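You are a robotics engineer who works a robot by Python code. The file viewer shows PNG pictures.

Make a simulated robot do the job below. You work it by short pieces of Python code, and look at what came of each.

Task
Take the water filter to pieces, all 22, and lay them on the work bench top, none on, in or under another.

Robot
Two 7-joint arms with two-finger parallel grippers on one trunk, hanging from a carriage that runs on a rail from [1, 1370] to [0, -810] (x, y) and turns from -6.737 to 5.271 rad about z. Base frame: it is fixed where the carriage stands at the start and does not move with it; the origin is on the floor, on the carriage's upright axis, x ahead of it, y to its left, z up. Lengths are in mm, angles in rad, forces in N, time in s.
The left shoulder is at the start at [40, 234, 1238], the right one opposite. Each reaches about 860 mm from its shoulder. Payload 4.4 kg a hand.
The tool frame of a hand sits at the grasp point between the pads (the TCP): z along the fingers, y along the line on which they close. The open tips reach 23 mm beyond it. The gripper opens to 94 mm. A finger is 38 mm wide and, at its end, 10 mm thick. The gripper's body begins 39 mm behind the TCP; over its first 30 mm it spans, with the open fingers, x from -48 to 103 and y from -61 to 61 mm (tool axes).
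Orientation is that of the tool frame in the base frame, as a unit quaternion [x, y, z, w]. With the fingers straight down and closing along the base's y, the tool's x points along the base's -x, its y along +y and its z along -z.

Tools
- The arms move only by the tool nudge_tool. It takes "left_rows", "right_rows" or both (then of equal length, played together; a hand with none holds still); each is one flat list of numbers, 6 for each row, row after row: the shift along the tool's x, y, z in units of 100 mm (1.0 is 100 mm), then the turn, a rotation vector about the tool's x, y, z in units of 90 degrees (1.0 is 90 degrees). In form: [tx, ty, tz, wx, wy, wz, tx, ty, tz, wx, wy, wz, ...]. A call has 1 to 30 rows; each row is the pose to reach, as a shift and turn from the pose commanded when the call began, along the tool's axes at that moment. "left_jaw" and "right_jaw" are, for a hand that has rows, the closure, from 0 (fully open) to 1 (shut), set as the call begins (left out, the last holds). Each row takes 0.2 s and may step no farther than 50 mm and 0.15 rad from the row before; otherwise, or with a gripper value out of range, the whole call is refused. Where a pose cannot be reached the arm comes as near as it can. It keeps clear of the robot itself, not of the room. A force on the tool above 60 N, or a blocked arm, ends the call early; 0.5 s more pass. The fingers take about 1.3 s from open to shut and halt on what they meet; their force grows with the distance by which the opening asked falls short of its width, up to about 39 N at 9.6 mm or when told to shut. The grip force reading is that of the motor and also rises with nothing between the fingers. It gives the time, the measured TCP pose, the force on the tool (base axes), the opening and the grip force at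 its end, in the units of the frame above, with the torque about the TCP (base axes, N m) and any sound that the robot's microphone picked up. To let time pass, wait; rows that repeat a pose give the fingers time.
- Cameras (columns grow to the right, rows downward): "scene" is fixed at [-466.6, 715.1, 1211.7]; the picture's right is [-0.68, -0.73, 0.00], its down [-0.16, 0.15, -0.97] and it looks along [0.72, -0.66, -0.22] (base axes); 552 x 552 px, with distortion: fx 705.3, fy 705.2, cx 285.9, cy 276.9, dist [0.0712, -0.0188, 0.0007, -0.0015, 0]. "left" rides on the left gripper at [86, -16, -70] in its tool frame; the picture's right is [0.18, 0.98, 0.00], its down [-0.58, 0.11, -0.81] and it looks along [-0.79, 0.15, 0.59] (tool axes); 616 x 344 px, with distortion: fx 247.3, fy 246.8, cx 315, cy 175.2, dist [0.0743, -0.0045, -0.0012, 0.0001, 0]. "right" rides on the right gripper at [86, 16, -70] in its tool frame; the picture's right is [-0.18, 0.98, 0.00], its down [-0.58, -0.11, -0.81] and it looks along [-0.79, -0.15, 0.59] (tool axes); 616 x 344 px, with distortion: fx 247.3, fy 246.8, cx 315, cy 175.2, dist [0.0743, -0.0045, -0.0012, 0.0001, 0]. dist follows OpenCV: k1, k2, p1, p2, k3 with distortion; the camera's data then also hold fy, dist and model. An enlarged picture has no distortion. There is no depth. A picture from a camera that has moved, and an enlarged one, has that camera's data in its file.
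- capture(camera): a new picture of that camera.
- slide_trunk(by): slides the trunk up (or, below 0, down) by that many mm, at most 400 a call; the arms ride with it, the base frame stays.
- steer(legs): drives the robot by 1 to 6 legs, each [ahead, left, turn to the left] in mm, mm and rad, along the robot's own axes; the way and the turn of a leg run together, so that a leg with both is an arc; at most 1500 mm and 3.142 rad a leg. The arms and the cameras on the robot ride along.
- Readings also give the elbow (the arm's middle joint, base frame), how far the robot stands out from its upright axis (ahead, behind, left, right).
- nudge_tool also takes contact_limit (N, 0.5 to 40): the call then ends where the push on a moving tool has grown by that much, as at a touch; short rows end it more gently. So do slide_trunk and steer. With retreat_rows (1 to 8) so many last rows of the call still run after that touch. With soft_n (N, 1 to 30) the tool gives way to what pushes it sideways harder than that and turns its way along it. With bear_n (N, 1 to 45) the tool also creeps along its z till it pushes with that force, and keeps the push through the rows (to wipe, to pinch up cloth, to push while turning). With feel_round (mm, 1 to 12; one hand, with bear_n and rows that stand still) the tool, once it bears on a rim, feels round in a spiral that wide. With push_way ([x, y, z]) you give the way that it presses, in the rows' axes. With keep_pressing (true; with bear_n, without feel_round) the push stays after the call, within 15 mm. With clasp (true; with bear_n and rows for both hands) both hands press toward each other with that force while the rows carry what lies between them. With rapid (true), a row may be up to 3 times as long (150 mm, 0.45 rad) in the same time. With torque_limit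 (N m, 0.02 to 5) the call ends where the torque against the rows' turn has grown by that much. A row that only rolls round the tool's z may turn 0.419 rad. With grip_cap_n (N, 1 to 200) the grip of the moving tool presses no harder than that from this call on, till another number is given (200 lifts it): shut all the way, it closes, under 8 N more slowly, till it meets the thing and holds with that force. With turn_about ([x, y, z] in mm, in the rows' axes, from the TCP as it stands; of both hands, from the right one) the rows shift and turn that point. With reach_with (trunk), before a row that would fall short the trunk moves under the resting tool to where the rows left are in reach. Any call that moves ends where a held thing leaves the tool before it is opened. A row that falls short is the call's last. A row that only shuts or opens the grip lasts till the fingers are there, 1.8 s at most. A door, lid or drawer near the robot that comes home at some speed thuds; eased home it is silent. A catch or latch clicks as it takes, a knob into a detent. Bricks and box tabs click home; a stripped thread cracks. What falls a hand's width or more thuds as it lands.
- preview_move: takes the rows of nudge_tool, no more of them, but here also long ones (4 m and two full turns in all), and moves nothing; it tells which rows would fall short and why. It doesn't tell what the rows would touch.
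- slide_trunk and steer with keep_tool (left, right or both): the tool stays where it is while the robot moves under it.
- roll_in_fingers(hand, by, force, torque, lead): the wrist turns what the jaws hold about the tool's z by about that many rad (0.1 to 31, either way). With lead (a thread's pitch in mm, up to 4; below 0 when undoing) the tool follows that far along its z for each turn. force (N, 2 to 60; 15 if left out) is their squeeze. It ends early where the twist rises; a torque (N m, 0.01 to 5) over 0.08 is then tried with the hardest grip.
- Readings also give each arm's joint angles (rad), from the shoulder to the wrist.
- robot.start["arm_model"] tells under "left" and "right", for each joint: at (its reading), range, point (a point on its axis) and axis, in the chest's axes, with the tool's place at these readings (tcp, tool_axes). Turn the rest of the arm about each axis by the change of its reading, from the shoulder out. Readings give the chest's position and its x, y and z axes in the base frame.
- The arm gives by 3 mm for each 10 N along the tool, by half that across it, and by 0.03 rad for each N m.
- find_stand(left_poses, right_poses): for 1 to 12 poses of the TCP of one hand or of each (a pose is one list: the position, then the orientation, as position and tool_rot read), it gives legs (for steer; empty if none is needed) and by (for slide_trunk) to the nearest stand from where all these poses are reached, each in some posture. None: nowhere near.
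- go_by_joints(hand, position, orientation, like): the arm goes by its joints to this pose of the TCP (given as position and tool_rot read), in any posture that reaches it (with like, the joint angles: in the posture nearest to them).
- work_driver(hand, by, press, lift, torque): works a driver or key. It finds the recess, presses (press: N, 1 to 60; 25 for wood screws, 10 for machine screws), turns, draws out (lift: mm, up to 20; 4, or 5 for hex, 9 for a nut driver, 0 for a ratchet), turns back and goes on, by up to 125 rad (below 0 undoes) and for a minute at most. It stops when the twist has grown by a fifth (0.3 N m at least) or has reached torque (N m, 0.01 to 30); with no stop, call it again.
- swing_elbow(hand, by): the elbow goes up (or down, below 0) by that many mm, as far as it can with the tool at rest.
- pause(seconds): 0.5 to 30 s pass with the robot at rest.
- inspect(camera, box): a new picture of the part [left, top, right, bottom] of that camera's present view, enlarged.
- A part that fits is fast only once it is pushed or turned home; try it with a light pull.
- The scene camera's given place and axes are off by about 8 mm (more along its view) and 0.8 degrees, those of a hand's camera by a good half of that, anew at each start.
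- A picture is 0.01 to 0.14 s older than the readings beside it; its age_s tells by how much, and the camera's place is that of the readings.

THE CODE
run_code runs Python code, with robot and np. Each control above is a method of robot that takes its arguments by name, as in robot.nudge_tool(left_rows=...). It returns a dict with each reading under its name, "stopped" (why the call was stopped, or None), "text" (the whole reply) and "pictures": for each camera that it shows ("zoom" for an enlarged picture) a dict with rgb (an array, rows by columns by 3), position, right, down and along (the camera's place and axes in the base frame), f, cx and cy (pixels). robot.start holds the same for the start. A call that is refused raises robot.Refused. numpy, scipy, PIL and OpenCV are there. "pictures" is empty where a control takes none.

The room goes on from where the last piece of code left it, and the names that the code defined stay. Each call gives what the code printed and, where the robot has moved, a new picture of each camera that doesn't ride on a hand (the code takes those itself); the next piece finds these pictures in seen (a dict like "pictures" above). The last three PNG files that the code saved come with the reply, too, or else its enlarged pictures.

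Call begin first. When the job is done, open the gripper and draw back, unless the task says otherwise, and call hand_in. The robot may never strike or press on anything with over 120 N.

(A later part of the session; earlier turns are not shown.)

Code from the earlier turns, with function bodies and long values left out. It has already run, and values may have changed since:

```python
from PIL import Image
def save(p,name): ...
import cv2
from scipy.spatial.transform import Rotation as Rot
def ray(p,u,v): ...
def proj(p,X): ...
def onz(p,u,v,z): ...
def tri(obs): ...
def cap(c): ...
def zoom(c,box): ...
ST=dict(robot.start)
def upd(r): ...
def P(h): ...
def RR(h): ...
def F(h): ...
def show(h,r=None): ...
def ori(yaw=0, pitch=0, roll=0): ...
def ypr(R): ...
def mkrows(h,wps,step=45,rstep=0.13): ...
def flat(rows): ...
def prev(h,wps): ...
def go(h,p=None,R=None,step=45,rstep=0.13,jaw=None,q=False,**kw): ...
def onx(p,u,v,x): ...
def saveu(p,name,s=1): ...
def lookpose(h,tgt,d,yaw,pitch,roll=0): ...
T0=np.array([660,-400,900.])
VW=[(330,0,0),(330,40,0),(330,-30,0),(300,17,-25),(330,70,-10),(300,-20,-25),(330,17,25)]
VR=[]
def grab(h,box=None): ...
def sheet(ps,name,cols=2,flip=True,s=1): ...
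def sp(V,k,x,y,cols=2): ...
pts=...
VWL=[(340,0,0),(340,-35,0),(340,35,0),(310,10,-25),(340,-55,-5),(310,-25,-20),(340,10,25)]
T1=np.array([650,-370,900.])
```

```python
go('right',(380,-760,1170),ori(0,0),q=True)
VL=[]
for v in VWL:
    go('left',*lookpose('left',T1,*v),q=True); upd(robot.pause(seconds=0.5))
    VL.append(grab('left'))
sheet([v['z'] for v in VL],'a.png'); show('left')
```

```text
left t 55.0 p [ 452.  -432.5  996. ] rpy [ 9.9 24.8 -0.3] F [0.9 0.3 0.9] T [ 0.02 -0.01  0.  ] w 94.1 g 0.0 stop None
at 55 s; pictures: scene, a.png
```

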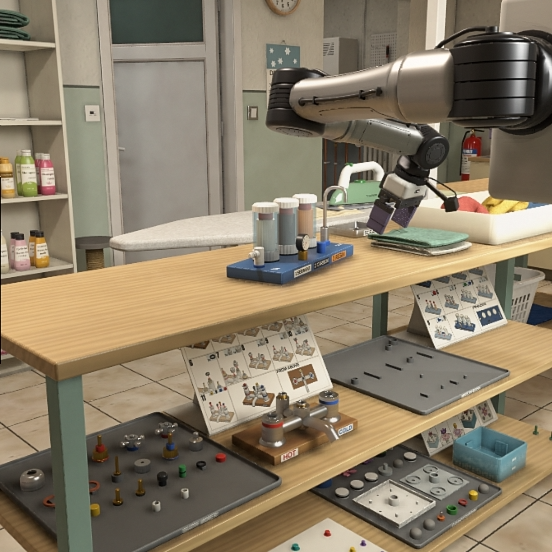

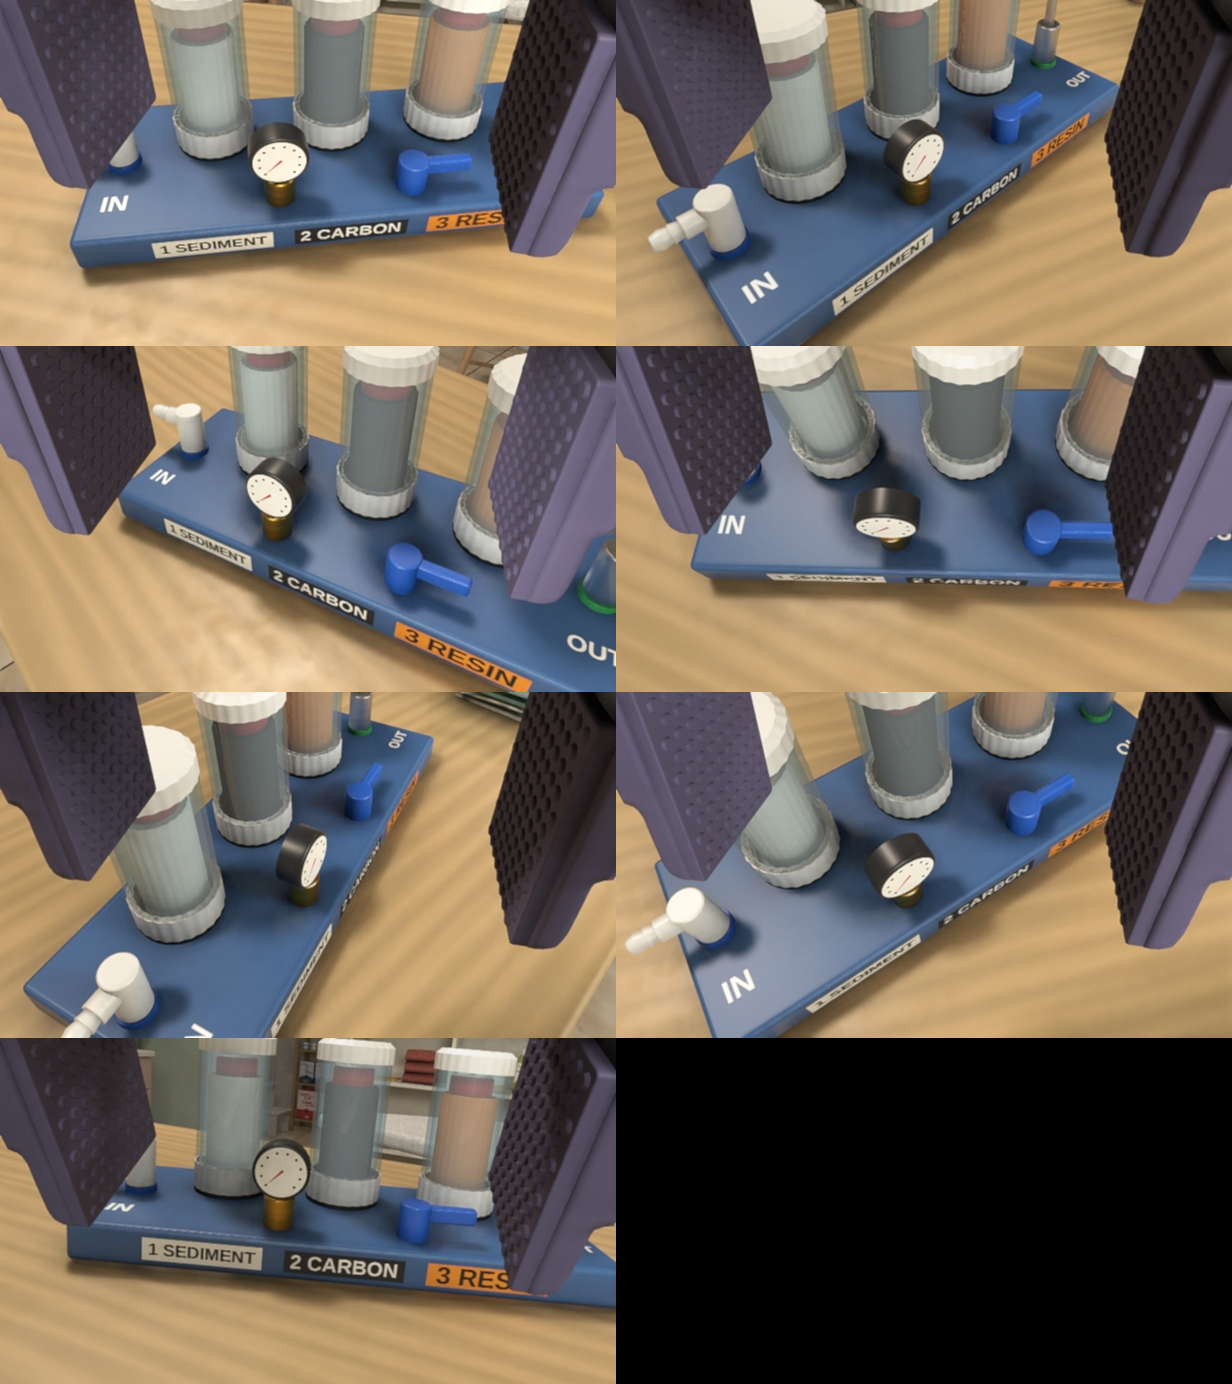

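```python
from scipy.optimize import least_squares
CAL={'left':np.zeros(6),'right':np.zeros(6),'scene':np.zeros(6)}
def corr(p,c):
    M=np.stack([p['right'],p['down'],p['along']],1).astype(float)
    U,_,Vt=np.linalg.svd(M); M=U@Vt
    q=dict(p); q['position']=np.array(p['position'])+M@c[:3]
    M2=M@Rot.from_rotvec(c[3:]).as_matrix()
    q['right'],q['down'],q['along']=M2.T; return q
def patch(p,X,a,b,w,h,res=0.25):
    xs=np.arange(-w/2,w/2+1e-6,res);ys=np.arange(-h/2,h/2+1e-6,res)
    G=X+xs[None,:,None]*a+ys[:,None,None]*b
    uv=proj(p,G.reshape(-1,3)).reshape(len(ys),len(xs),2).astype(np.float32)
    return cv2.remap(p['rgb'],uv[...,0],uv[...,1],cv2.INTER_CUBIC,borderMode=cv2.BORDER_CONSTANT)
U=np.array([0.296,-0.955,0]);N=np.array([0.955,0.296,0]);Z=np.array([0,0,1.])
w0=np.array([586.8,-283,877.])
FE=[(w0+U*s,U,-Z,26,16,('right',6)) for s in (12,40,66,104,131,158,196,224,250)]
FE+=[(np.array([627.7,-359.3,931.3]),U,-Z,26,26,('right',6)),(np.array([609.5,-246.3,889]),U,-N,22,22,('left',1)),(np.array([699,-550.2,889]),U,-N,30,20,('right',1))]
sz=zoom('scene',[240,200,360,300])
ALL={('right',i):v['z'] for i,v in enumerate(VR)}; ALL.update({('left',i):v['z'] for i,v in enumerate(VL)}); ALL[('scene',0)]=sz
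XS=[f[0].copy() for f in FE]
def gray(i): return cv2.cvtColor(i,cv2.COLOR_RGB2GRAY).astype(np.float32)
for it in range(3):
    obs=[]
    for j,(X0,a,b,w,h,ref) in enumerate(FE):
        X=XS[j]; T=gray(patch(corr(ALL[ref],CAL[ref[0]]),X,a,b,w,h))
        T=cv2.GaussianBlur(T,(0,0),1.5)
        for key,p in ALL.items():
            q=corr(p,CAL[key[0]]); n=np.cross(a,b); d=X-q['position']; 
            if abs(n@d)/np.linalg.norm(d)<0.25: continue
            m=(24 if it==0 else 8) if key[0]!='scene' else (50 if it==0 else 12)
            I=gray(patch(q,X,a,b,w+m,h+m)); I=cv2.GaussianBlur(I,(0,0),1)
            s=cv2.matchTemplate(I,T,cv2.TM_CCOEFF_NORMED); _,mx,_,loc=cv2.minMaxLoc(s)
            if mx<0.8: continue
            Y=X+a*(loc[0]*0.25-m/2)+b*(loc[1]*0.25-m/2)
            obs.append((j,key,proj(q,Y)[0],mx))
    def res(x):
        c={'left':x[:6],'right':x[6:12],'scene':x[12:18]};X=x[18:].reshape(-1,3);out=[]
        Q={k:corr(p,c[k[0]]) for k,p in ALL.items()}
        for j,key,uv,mx in obs: out+=list(proj(Q[key],X[j])[0]-uv)
        pr=np.array([4,4,4,.008,.008,.008]*2+[8,8,12,.014,.014,.014])
        return np.r_[out,0.7*x[:18]/pr]
    x0=np.r_[CAL['left'],CAL['right'],CAL['scene'],np.ravel(XS)]
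    s=least_squares(res,x0,loss='soft_l1',x_scale='jac')
    CAL={'left':s.x[:6],'right':s.x[6:12],'scene':s.x[12:18]}; XS=list(s.x[18:].reshape(-1,3))
    print(len(obs),'rms0',np.sqrt(np.mean(res(x0)[:-18]**2)),'rms',np.sqrt(np.mean(s.fun[:-18]**2)))
    for k,c in CAL.items(): print(k,c[:3],np.degrees(c[3:]))
print(np.array(XS))
for key in ALL:
    e=np.array([s.fun[2*i:2*i+2] for i,o in enumerate(obs) if o[1]==key]); print(key,len(e),e.mean(0) if len(e) else '',e.std(0) if len(e) else '')
```

```text
101 rms0 6.35941499527698 rms 1.6642007832357038
left [ 0.3  -4.92  2.94] [-0.12 -0.34  0.31]
right [-2.47 -3.4   8.34] [-0.36  0.3   0.31]
scene [ 1.38 -4.31  3.63] [-0.47 -0.03  1.04]
109 rms0 1.1016467728232315 rms 0.7661712888100164
left [ 0.34 -5.87  8.11] [-0.12 -0.32 -0.05]
right [-3.16 -3.47 13.49] [-0.23  0.48  0.02]
scene [-0.81 -3.82 23.1 ] [-0.47  0.08  0.24]
110 rms0 0.9596905386216191 rms 0.7919710696739919
left [-0.   -6.43  6.28] [-0.24 -0.24 -0.08]
right [-3.79 -3.5  12.02] [-0.27  0.61 -0.04]
scene [ 0.16 -1.78 16.91] [-0.41  0.04  0.09]
[[ 593.69 -301.31  877.86]
 [ 601.7  -326.71  877.78]
 [ 609.06 -350.69  878.18]
 [ 619.88 -384.91  877.93]
 [ 627.58 -409.54  878.07]
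 [ 635.28 -434.16  878.02]
 [ 646.13 -468.65  878.03]
 [ 653.92 -493.95  878.27]
 [ 661.36 -518.14  878.44]
 [ 629.83 -362.93  929.67]
 [ 603.27 -248.83  890.66]
 [ 694.23 -543.26  892.78]]
('right', 0) 11 [0.2  0.56] [0.26 0.21]
('right', 1) 11 [-0.52 -1.27] [0.33 0.42]
('right', 2) 2 [ 2.51 -1.73] [0.87 0.32]
('right', 3) 1 [ 0.71 -0.08] [0. 0.]
('right', 4) 9 [1.07 0.3 ] [0.23 0.19]
('right', 5) 1 [-0.59  1.48] [0. 0.]
('right', 6) 10 [-0.68  0.14] [0.47 0.13]
('left', 0) 10 [-0.31 -0.13] [0.26 0.11]
('left', 1) 12 [ 0.07 -0.27] [0.18 0.24]
('left', 2) 10 [0.15 1.56] [0.11 0.34]
('left', 3) 2 [-2.39 -2.25] [0.68 0.25]
('left', 4) 2 [-1.35 -0.22] [0.33 0.15]
('left', 5) 9 [0.85 0.03] [0.31 0.31]
('left', 6) 10 [-0.23 -0.2 ] [0.16 0.09]
('scene', 0) 10 [0.   0.01] [0.07 0.25]
at 55 s; pictures: 098_zoom.png
```

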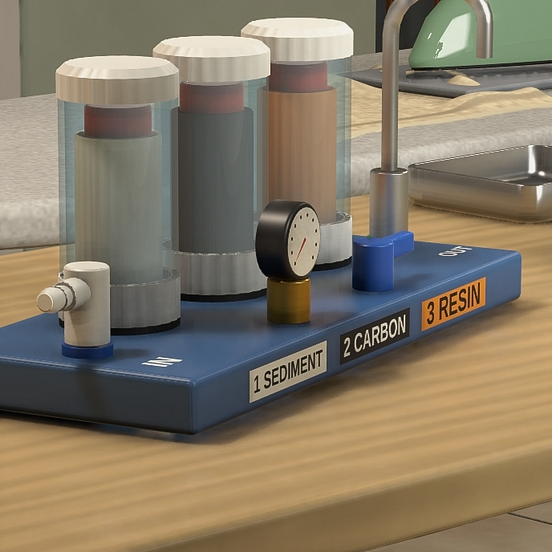

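```python
def addviews(h,V,poses):
    for p,R in poses:
        go(h,p,R,q=True); upd(robot.pause(seconds=0.5))
        V.append(grab(h,[170,10,470,180]))
        ALL[(h,len(V)-1)]=V[-1]['z']
addviews('left',VL,[((520,-390,950),ori(10,15)),((520,-320,975),ori(10,5)),((560,-470,975),ori(10,5)),((420,-420,1060),ori(10,10)),((400,-400,1150),ori(0,0))])
go('left',(400,-50,1150),ori(0,0),q=True)
go('right',(400,-500,1130),ori(10,0),q=True)
addviews('right',VR,[((400,-440,1130),ori(25,0)),((420,-440,1060),ori(25,10)),((520,-410,950),ori(25,15)),((520,-330,975),ori(25,5)),((570,-490,975),ori(25,5))])
sheet([v['z'] for v in VL[7:]+VR[7:]],'a.png'); show('right')
```

```text
right t 74.7 p [ 567.4 -489.6  977.2] rpy [25.   5.3  0. ] F [-0.2 -0.7  0.6] T [0.   0.03 0.  ] w 94.4 g 0.1 stop None
at 75 s; pictures: scene, a.png
```

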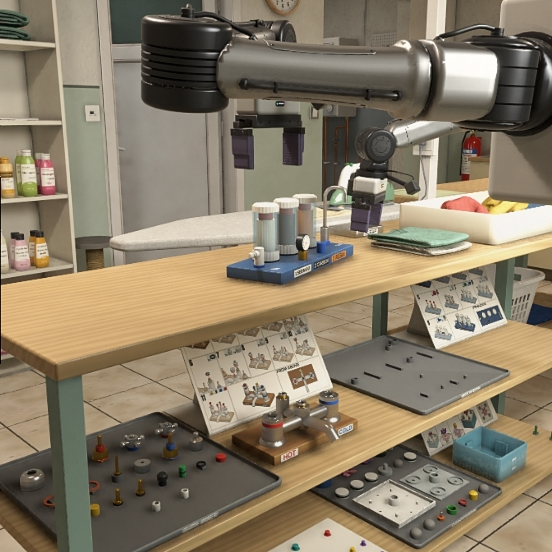

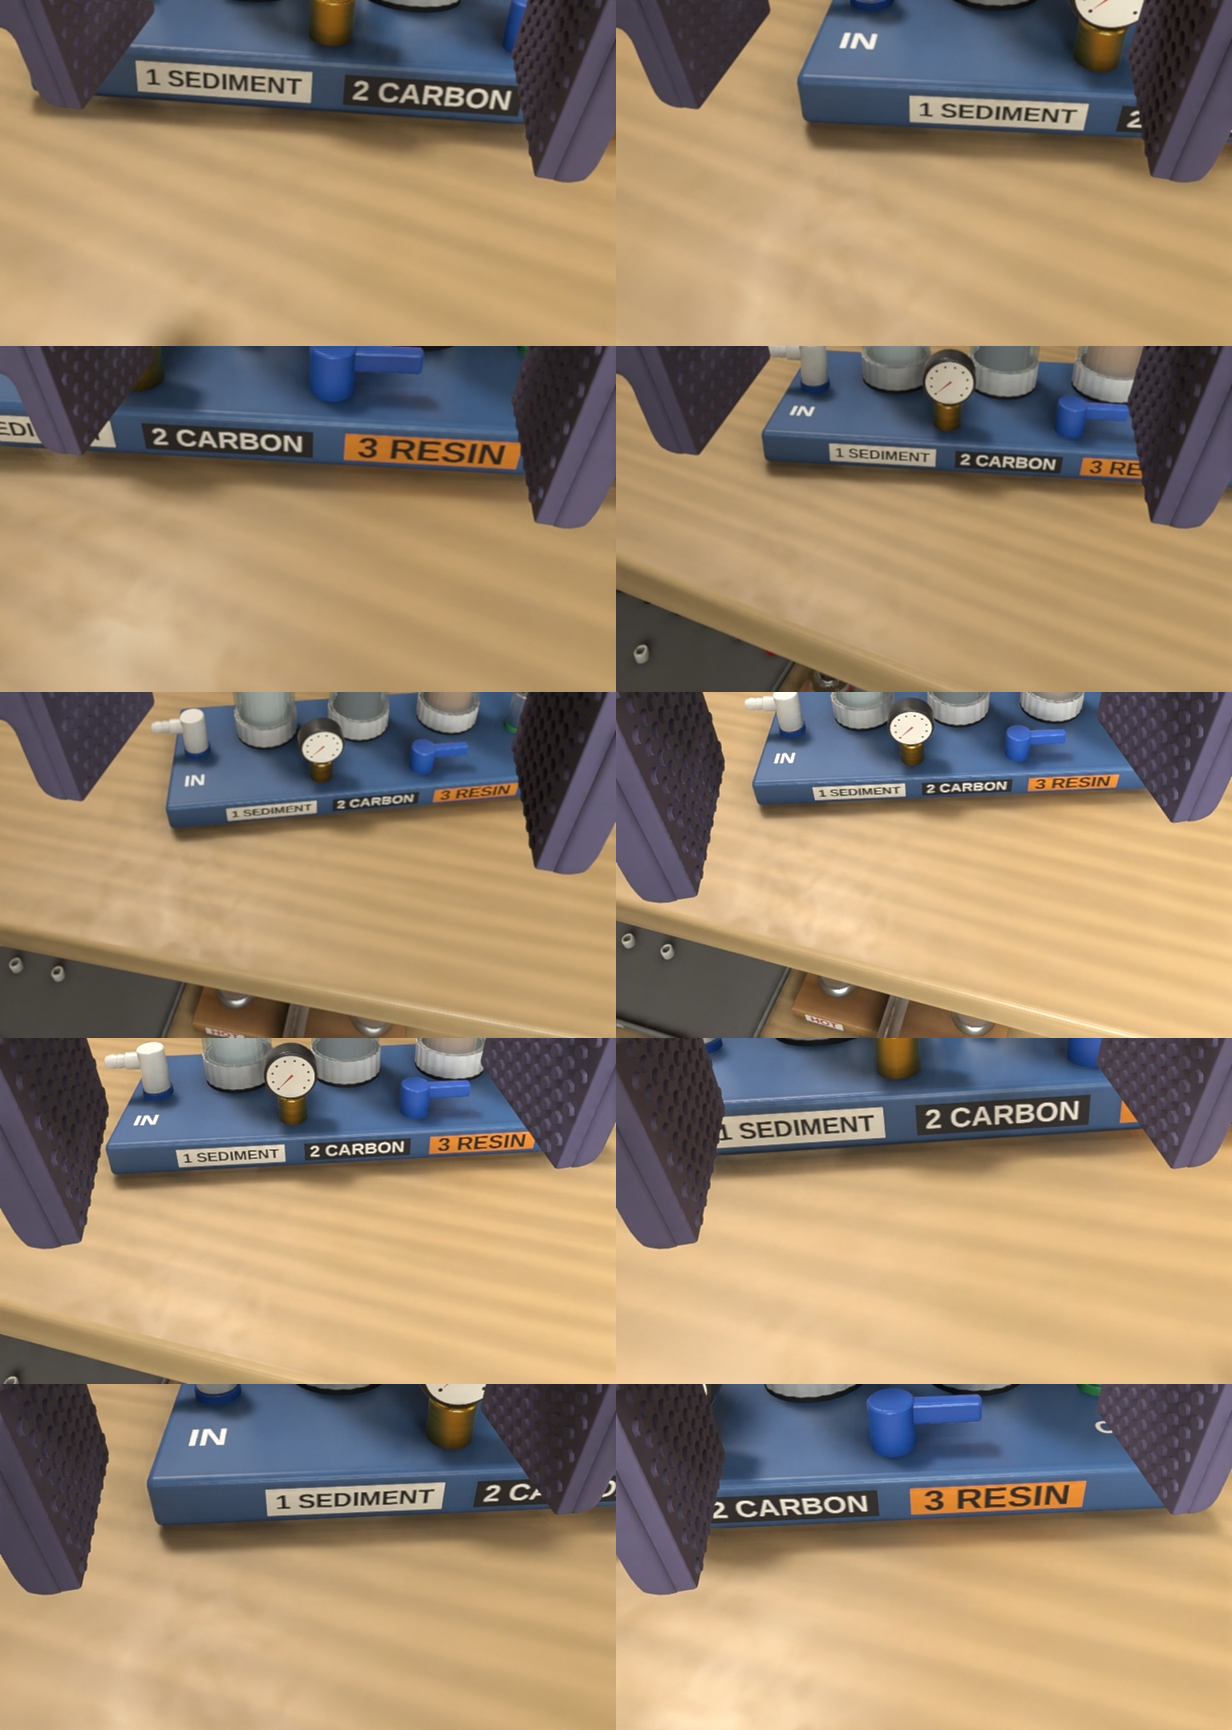

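```python
CAL={'left':np.zeros(6),'right':np.zeros(6),'scene':np.zeros(6)}
XS=[f[0].copy() for f in FE]
keys=list(ALL)
def fproj(q,X):
    d=X-q['position']; z=d@q['along']
    return np.stack([q['cx']+q['f']*(d@q['right'])/z,q['cy']+q['f']*(d@q['down'])/z],-1)
for it in range(3):
    obs=[]
    for j,(X0,a,b,w,h,ref) in enumerate(FE):
        X=XS[j]; T=gray(patch(corr(ALL[ref],CAL[ref[0]]),X,a,b,w,h))
        T=cv2.GaussianBlur(T,(0,0),1.5)
        for key,p in ALL.items():
            q=corr(p,CAL[key[0]]); n=np.cross(a,b); d=X-q['position']; 
            if abs(n@d)/np.linalg.norm(d)<0.2: continue
            m=(24 if it==0 else 12) if key[0]!='scene' else (50 if it==0 else 12)
            I=gray(patch(q,X,a,b,w+m,h+m)); I=cv2.GaussianBlur(I,(0,0),1)
            s=cv2.matchTemplate(I,T,cv2.TM_CCOEFF_NORMED); _,mx,_,loc=cv2.minMaxLoc(s)
            if mx<0.8: continue
            Y=X+a*(loc[0]*0.25-m/2)+b*(loc[1]*0.25-m/2)
            obs.append((j,key,proj(q,Y)[0],mx))
    byk={k:([o[0] for o in obs if o[1]==k],np.array([o[2] for o in obs if o[1]==k])) for k in keys}
    nX=len(FE)*3
    def res(x):
        c={'left':x[:6],'right':x[6:12],'scene':x[12:18]};X=x[18:18+nX].reshape(-1,3);D=x[18+nX:].reshape(-1,6);out=[]
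        for i,k in enumerate(keys):
            js,uv=byk[k]
            if js: out.append((fproj(corr(ALL[k],c[k[0]]+D[i]),X[js])-uv).ravel()/0.35)
        pr=np.array([3,3,3,.006,.006,.006]*2+[8,8,12,.014,.014,.014])
        return np.r_[np.concatenate(out),x[:18]/pr,(D/np.array([.4,.4,.4,.0012,.0012,.0012])).ravel()]
    x0=np.r_[CAL['left'],CAL['right'],CAL['scene'],np.ravel(XS),np.zeros(6*len(keys))]
    s=least_squares(res,x0,loss='soft_l1',f_scale=2,x_scale='jac',max_nfev=15)
    CAL={'left':s.x[:6],'right':s.x[6:12],'scene':s.x[12:18]}; XS=list(s.x[18:18+nX].reshape(-1,3))
    print(len(obs),'rms',np.sqrt(np.mean(s.fun[:2*len(obs)]**2)),'pose rms',np.sqrt(np.mean(s.fun[-6*len(keys):]**2)))
    for k,c in CAL.items(): print(k,c[:3],np.degrees(c[3:]))
print(np.array(XS))
C=np.linalg.inv(s.jac.T@s.jac); sd=np.sqrt(np.diag(C)); print(sd[:3],np.degrees(sd[3:6]),sd[6:9],np.degrees(sd[9:12]),sd[18:21])
D=s.x[18+nX:].reshape(-1,6)
for k,d in zip(keys,D): print(k,len(byk[k][0]),d[:3],np.degrees(d[3:]))
```

```text
181 rms 6.6874491853119995 pose rms 1.6731963555589309
left [-0.01 -1.08 -2.26] [ 0.17 -0.02  0.12]
right [ 0.08 -0.04  0.59] [0.   0.02 0.02]
scene [  0.04   3.29 -13.16] [-0.27  0.    0.12]
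178 rms 1.1314911275421173 pose rms 1.490076825923926
left [ 0.04 -1.38 -3.28] [ 0.22 -0.02  0.17]
right [ 0.16 -0.11  1.39] [0.01 0.03 0.  ]
scene [ -0.19   3.2  -23.61] [-0.27 -0.    0.36]
186 rms 0.592414407752739 pose rms 1.4250612093676358
left [ 0.11 -1.73 -3.51] [ 0.26 -0.02  0.14]
right [ 0.28 -0.2   2.26] [ 0.02  0.07 -0.01]
scene [ -0.55   3.06 -31.37] [-0.27 -0.01  0.67]
[[ 591.69 -297.31  877.47]
 [ 599.89 -323.56  877.3 ]
 [ 607.46 -348.    877.51]
 [ 618.35 -383.28  877.6 ]
 [ 626.2  -408.56  877.54]
 [ 634.14 -433.84  877.37]
 [ 645.18 -469.2   877.4 ]
 [ 653.61 -495.84  877.22]
 [ 661.36 -520.7   877.32]
 [ 628.54 -360.95  930.9 ]
 [ 599.72 -239.44  890.15]
 [ 696.33 -550.21  889.25]]
[0.71 0.82 0.87] [0.11 0.1  0.11] [0.71 0.73 0.88] [0.1  0.11 0.11] [0.4  0.5  0.63]
('right', 0) 11 [-0.04  0.07 -0.04] [-0.01  0.03 -0.08]
('right', 1) 11 [-0.26 -0.27 -0.08] [ 0.05 -0.04 -0.02]
('right', 2) 6 [ 0.64 -1.08 -0.38] [ 0.15  0.21 -0.02]
('right', 3) 1 [-0.22 -0.27 -0.03] [ 0.04 -0.03 -0.01]
('right', 4) 8 [ 0.13  0.58 -0.36] [-0.09  0.02  0.05]
('right', 5) 1 [0.27 0.34 0.04] [-0.06  0.06 -0.02]
('right', 6) 10 [-0.33 -0.1   0.84] [ 0.01 -0.05  0.  ]
('left', 0) 10 [ 0.01 -0.13  0.26] [ 0.02 -0.01  0.01]
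('left', 1) 12 [ 0.07 -0.36 -2.15] [ 0.04  0.01 -0.07]
('left', 2) 11 [0.08 0.82 0.44] [-0.14 -0.02  0.06]
('left', 3) 1 [-0.53 -0.45  0.08] [ 0.07 -0.11 -0.05]
('left', 4) 1 [-0.48 -0.15 -0.07] [ 0.03 -0.13  0.02]
('left', 5) 9 [ 0.38 -0.54 -0.29] [0.08 0.05 0.01]
('left', 6) 10 [ 0.06 -0.01 -0.06] [ 0.01 -0.   -0.01]
('scene', 0) 10 [-0.25 -0.1  -0.06] [ 0.   -0.01  0.05]
('left', 7) 6 [ 0.1  -1.01  1.02] [ 0.12  0.02 -0.03]
('left', 8) 4 [ 0.97 -0.78  0.2 ] [ 0.09  0.08 -0.02]
('left', 9) 6 [-0.89 -1.16  0.7 ] [ 0.13 -0.13  0.01]
('left', 10) 9 [ 0.53  0.1  -0.19] [-0.01  0.08  0.03]
('left', 11) 11 [ 0.17 -0.18 -1.3 ] [ 0.05  0.01 -0.01]
('right', 7) 11 [ 1.14  0.24 -1.24] [-0.03  0.17  0.05]
('right', 8) 11 [ 0.62 -0.03 -0.07] [0.01 0.1  0.01]
('right', 9) 5 [ 0.65 -0.42  0.56] [0.06 0.07 0.01]
('right', 10) 5 [2.39 0.2  1.25] [-0.04  0.37  0.04]
('right', 11) 6 [-0.39 -0.22  1.61] [ 0.03 -0.07 -0.04]
at 75 s; pictures: none, as the robot has not moved
```

```python
SP=np.array([.7,.7,.7,.0015,.0015,.0015])
def res(x):
    c={'left':x[:6],'right':x[6:12],'scene':x[12:18]};X=x[18:18+nX].reshape(-1,3);D=x[18+nX:].reshape(-1,6);out=[]
    for i,k in enumerate(keys):
        js,uv=byk[k]
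        if js: out.append((fproj(corr(ALL[k],c[k[0]]+D[i]),X[js])-uv).ravel()/0.3)
    pr=np.array([3,3,3,.006,.006,.006]*2+[8,8,12,.014,.014,.014])
    return np.r_[np.concatenate(out),x[:18]/pr,(D/SP).ravel()]
s=least_squares(res,s.x,method='lm')
CAL={'left':s.x[:6],'right':s.x[6:12],'scene':s.x[12:18]}; XS=list(s.x[18:18+nX].reshape(-1,3))
print(len(obs),'rms',np.sqrt(np.mean(s.fun[:2*len(obs)]**2)),'pose rms',np.sqrt(np.mean(s.fun[-6*len(keys):]**2)))
for k,c in CAL.items(): print(k,c[:3],np.degrees(c[3:]))
print(np.array(XS))
D=s.x[18+nX:].reshape(-1,6)
for k,d in zip(keys,D): print(k,len(byk[k][0]),d[:3],np.degrees(d[3:]))
go('right',(500,-420,1000),ori(17,-10))
FT={}
def hold(h,jaw,n=1,**kw):
    return upd(robot.nudge_tool(**{h+'_rows':[0.]*6*n,h+'_jaw':float(jaw)},**kw))
ims=[]
for j in (0.0,0.6,1.0):
    hold('right',j); upd(robot.pause(seconds=0.5)); z=zoom('right',[170,60,470,228]); FT[('right',j)]=(z,P('right'),RR('right'),ST['right_width']); ims.append(z); print(ST['right_width'])
sheet(ims,'a.png',cols=1,flip=False,s=2)
```

```text
186 rms 0.3190503394341226 pose rms 0.5643225335544583
left [-0.51 -5.31  1.03] [-0.04 -0.21 -0.06]
right [-1.45 -2.36  7.09] [-0.14  0.28 -0.11]
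scene [-6.82  0.28  3.64] [-0.35  0.3   0.19]
[[ 592.34 -300.46  877.15]
 [ 600.42 -326.28  877.05]
 [ 607.89 -350.3   877.31]
 [ 618.71 -385.04  877.42]
 [ 626.43 -409.92  877.47]
 [ 634.25 -434.77  877.38]
 [ 645.06 -469.56  877.6 ]
 [ 653.2  -495.68  877.6 ]
 [ 660.71 -520.    877.87]
 [ 628.68 -362.85  929.72]
 [ 599.38 -244.11  890.39]
 [ 694.54 -548.5   890.53]]
('right', 0) 11 [-0.74  0.16  0.14] [-0.01 -0.01 -0.05]
('right', 1) 11 [-0.73 -0.72 -0.12] [ 0.07 -0.03 -0.02]
('right', 2) 6 [ 0.92 -0.84 -0.51] [0.07 0.05 0.01]
('right', 3) 1 [-0.54 -0.41 -0.01] [ 0.03 -0.04 -0.01]
('right', 4) 8 [ 0.31  0.18 -0.98] [-0.01  0.03  0.03]
('right', 5) 1 [-0.37  0.65 -0.18] [-0.06 -0.04 -0.02]
('right', 6) 10 [-0.95 -0.14  0.68] [-0.   -0.07 -0.  ]
('left', 0) 10 [ 0.14 -0.02  0.5 ] [-0.01 -0.01  0.03]
('left', 1) 12 [-0.1   0.11 -0.24] [-0.    0.02 -0.01]
('left', 2) 11 [0.72 0.84 0.32] [-0.07  0.02  0.03]
('left', 3) 1 [-0.53 -0.89  0.06] [ 0.07 -0.05 -0.04]
('left', 4) 1 [-0.58  0.1  -0.13] [-0.01 -0.07  0.  ]
('left', 5) 9 [ 0.5   0.05 -0.03] [-0.02  0.03 -0.04]
('left', 6) 10 [ 0.18  0.25 -0.45] [-0.01  0.01  0.02]
('scene', 0) 10 [-0.05  0.    0.01] [-0.  0.  0.]
('left', 7) 6 [-0.43 -0.12  0.05] [ 0.01 -0.01 -0.04]
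('left', 8) 4 [-0.36 -0.12 -0.59] [ 0.02 -0.01 -0.04]
('left', 9) 6 [-0.48 -0.19  0.25] [ 0.01 -0.04  0.02]
('left', 10) 9 [0.62 0.13 0.23] [-0.02  0.06  0.05]
('left', 11) 11 [ 0.3  -0.44  0.09] [0.05 0.03 0.02]
('right', 7) 11 [ 0.56  0.16 -0.36] [-0.01  0.05  0.03]
('right', 8) 11 [ 0.04 -0.17  0.65] [ 0.   -0.01 -0.  ]
('right', 9) 5 [ 0.03  0.17 -0.36] [-0.01 -0.01  0.  ]
('right', 10) 5 [1.38 0.63 0.43] [-0.04  0.09  0.06]
('right', 11) 6 [0.02 0.2  1.01] [-0.03 -0.01 -0.04]
right t 75.8 p [ 498.9 -420.3  998. ] rpy [ 16.9 -10.3   0.3] F [ 0.4  0.4 -0.5] T [-0.02 -0.02  0.01] w 94.4 g 0.0 stop None
94.4
37.5
0.2
at 80 s; pictures: scene
```

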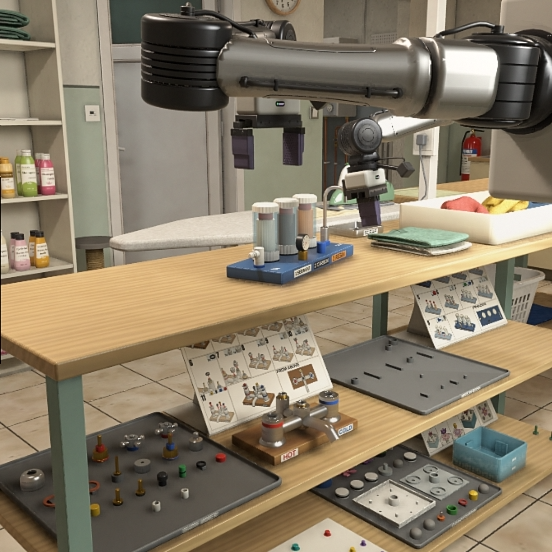

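```python
def mark(p,Xs,col=(255,0,0),r=2,line=False,closed=False):
    im=p['rgb'].copy(); uv=proj(p,np.array(Xs))
    if line: cv2.polylines(im,[np.round(uv*16).astype(np.int32)],closed,col,1,cv2.LINE_AA,4)
    else:
        for u,v in uv: cv2.circle(im,(int(round(u*16)),int(round(v*16))),r*16,col,1,cv2.LINE_AA,4)
    q=dict(p); q['rgb']=im; return q
ims=[]
for j in (0.0,0.6,1.0):
    z,p,R,w=FT[('right',j)]; q=corr(z,CAL['right'])
    for sg in (1,-1):
        q=mark(q,p+R.apply([[19,sg*w/2,-23],[19,sg*w/2,23],[-19,sg*w/2,23],[-19,sg*w/2,-23]]),line=True,closed=True)
        q=mark(q,p+R.apply([[19,sg*w/2,23],[19,sg*(w/2+10),23]]),line=True,col=(0,255,0))
    ims.append(q)
sheet(ims[:2],'a.png',cols=1,s=1.8); sheet(ims[2:],'b.png',cols=1,s=1.8)
```

```text
at 80 s; pictures: a.png, b.png
```

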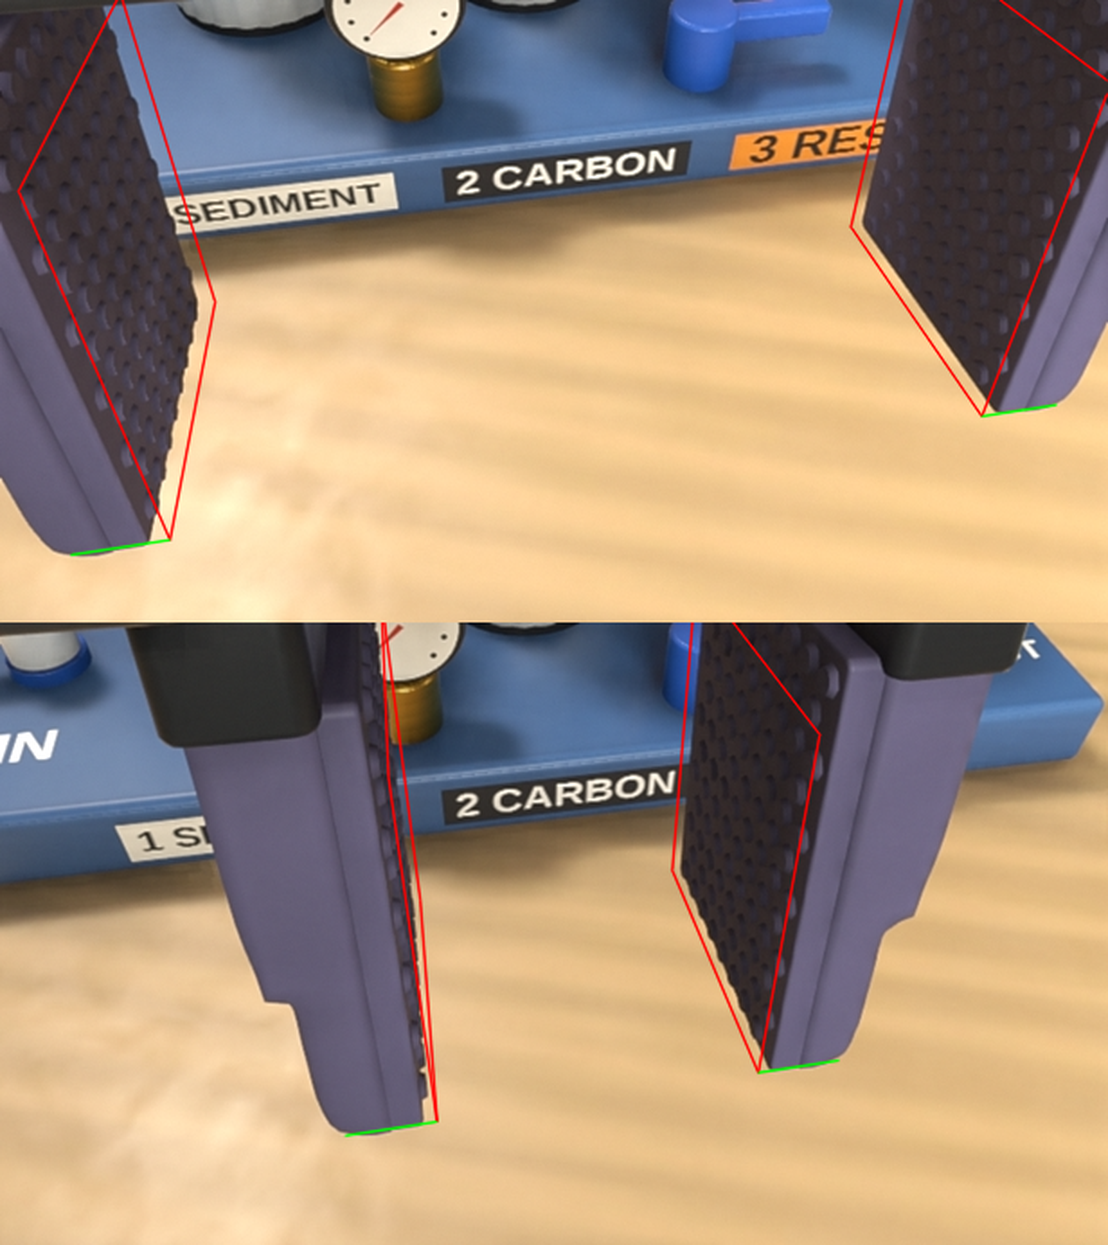

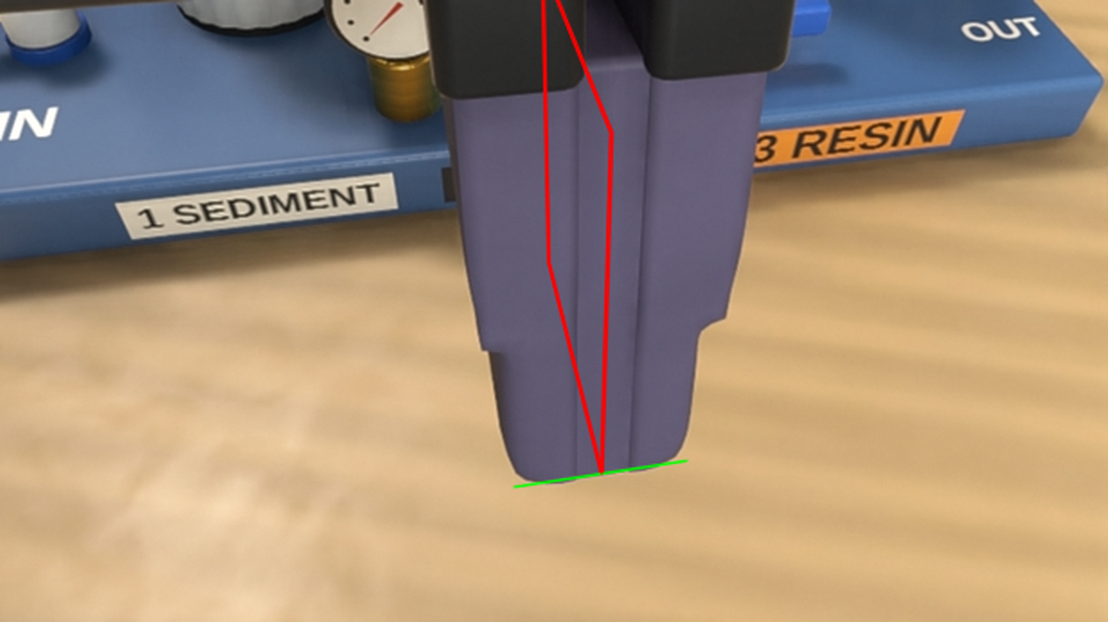

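```python
hold('right',0)
def cc(h,p): return corr(p,CAL[h])
def spc(h,k,x,y):
    V=VR if h=='right' else VL
    p,u,v=sp(V,k,x,y); return cc(h,p),u,v
r_='right';l_='left'
pts={'lev':[(r_,0,374,151),(r_,1,994,180),(r_,2,353,478),(r_,3,1004,521),(r_,4,354,911),(r_,5,991,823),(l_,0,412,159),(l_,2,403,555),(l_,3,1043,522),(l_,5,1022,803)],
'elb':[(r_,1,728,78),(r_,2,48,662),(r_,4,197,708),(l_,1,714,197),(l_,2,190,409),(l_,4,118,974),(l_,5,685,905)],
'elbtip':[(l_,1,653,241),(l_,2,155,410),(l_,5,631,946)],
'levtip':[(r_,0,421,139),(r_,1,1060,193),(r_,3,1071,515),(r_,4,409,952),(r_,5,1028,785),(l_,0,470,159)],
'cFL':[(l_,0,72,243),(l_,2,121,499),(l_,3,692,566),(r_,4,121,777)],
'cFR':[(r_,1,1224,272),(r_,2,442,427),(l_,1,1119,85),(l_,4,433,737)],
'cBL':[(r_,1,757,74),(l_,2,223,409),(l_,4,25,987)],
'cBR':[(r_,0,419,59),(l_,1,1016,36)]}
ang=np.radians(17.3); U=np.array([np.sin(ang),-np.cos(ang),0]); N=np.array([np.cos(ang),np.sin(ang),0])
O=np.array([626.43,-409.92,0])
for k,o in pts.items():
    X,e=tri([spc(*a) for a in o]); print(k,X,'u,n',(X-O)@U,(X-O)@N,e)
```

```text
lev [ 663.54 -443.86  914.06] u,n 43.434543108459415 25.336377899624242 [0.46 0.83 2.32 2.51 0.96 1.08 0.28 1.98 2.83 0.58]
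elb [ 647.82 -240.47  930.73] u,n -155.42487567141342 70.81585144573982 [2.48 2.23 0.99 0.61 1.7  2.25 1.01]
elbtip [ 636.33 -206.7   920.74] u,n -191.07917800812325 69.87911001282116 [1.4  1.55 0.31]
levtip [ 675.27 -481.47  910.83] u,n 82.83104712491576 25.350568181581465 [1.77 0.83 1.17 2.09 0.56 1.92]
cFL [ 578.7  -235.25  879.6 ] u,n -180.95743586946475 6.3695513083712125 [2.54 4.92 2.08 1.99]
cFR [ 679.98 -574.63  891.26] u,n 173.18457385799385 2.142996767770762 [1.25 1.36 1.78 1.43]
cBL [ 706.24 -199.12  887.66] u,n -177.53246414260246 138.8857873288957 [2.16 2.08 0.14]
cBR [ 744.4  -504.81  926.31] u,n 125.67584566023162 84.41670106046143 [3.14 3.14]
at 82 s; pictures: scene
```

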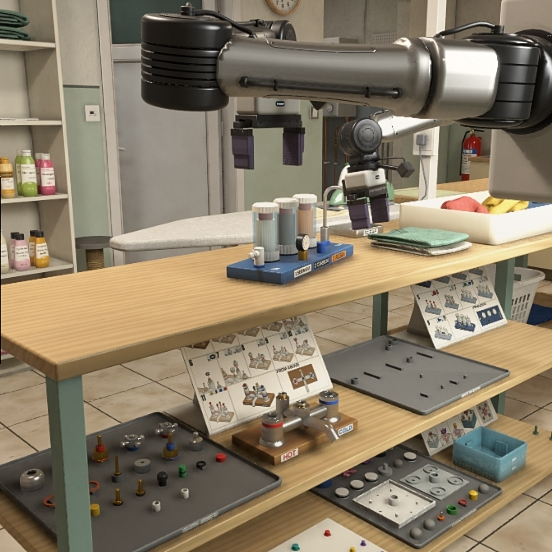

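```python
O=np.array([626.43,-409.92,0])-2*U
def B(u,n,z): return O+U*u+N*n+Z*z
def circ(c,r,a=None,b=None,n=40):
    a=U if a is None else a; b=N if b is None else b
    t=np.linspace(0,2*np.pi,n); return np.array(c)+r*np.cos(t)[:,None]*a+r*np.sin(t)[:,None]*b
def model():
    L=[np.array([B(-178,0,890.4),B(178,0,890.4),B(178,140,890.4),B(-178,140,890.4),B(-178,0,890.4)])]
    for u in (-88,0,88):
        L+=[circ(B(u,91,1015),28),circ(B(u,91,894),28)]
    L+=[circ(B(45,25,914),10),circ(B(45,25,890.4),10),circ(B(-45,25,890.4),9),circ(B(-45,16,930),17,U,Z)]
    L+=[circ(B(-153,70,931),10),circ(B(-153,70,890.4),11),circ(B(153,70,890.4),11),circ(B(153,70,931),10)]
    return L
def over(q,L,s=1):
    q=dict(q)
    if s!=1:
        q['rgb']=cv2.resize(q['rgb'],None,fx=s,fy=s,interpolation=cv2.INTER_CUBIC); q['f']=q['f']*s; q['cx']=(q['cx']+.5)*s-.5; q['cy']=(q['cy']+.5)*s-.5
        if 'fy' in q: q['fy']=q['fy']*s
    for l in L: q=mark(q,l,line=True)
    return q
sheet([over(cc('right',VR[k]['z']),model(),2) for k in (2,4)],'a.png',cols=1)
sheet([over(cc('left',VL[k]['z']),model(),2) for k in (1,6)],'b.png',cols=1)
save(over(cc('scene',sz),model(),2),'c.png')
```

```text
at 82 s; pictures: a.png, b.png, c.png
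```

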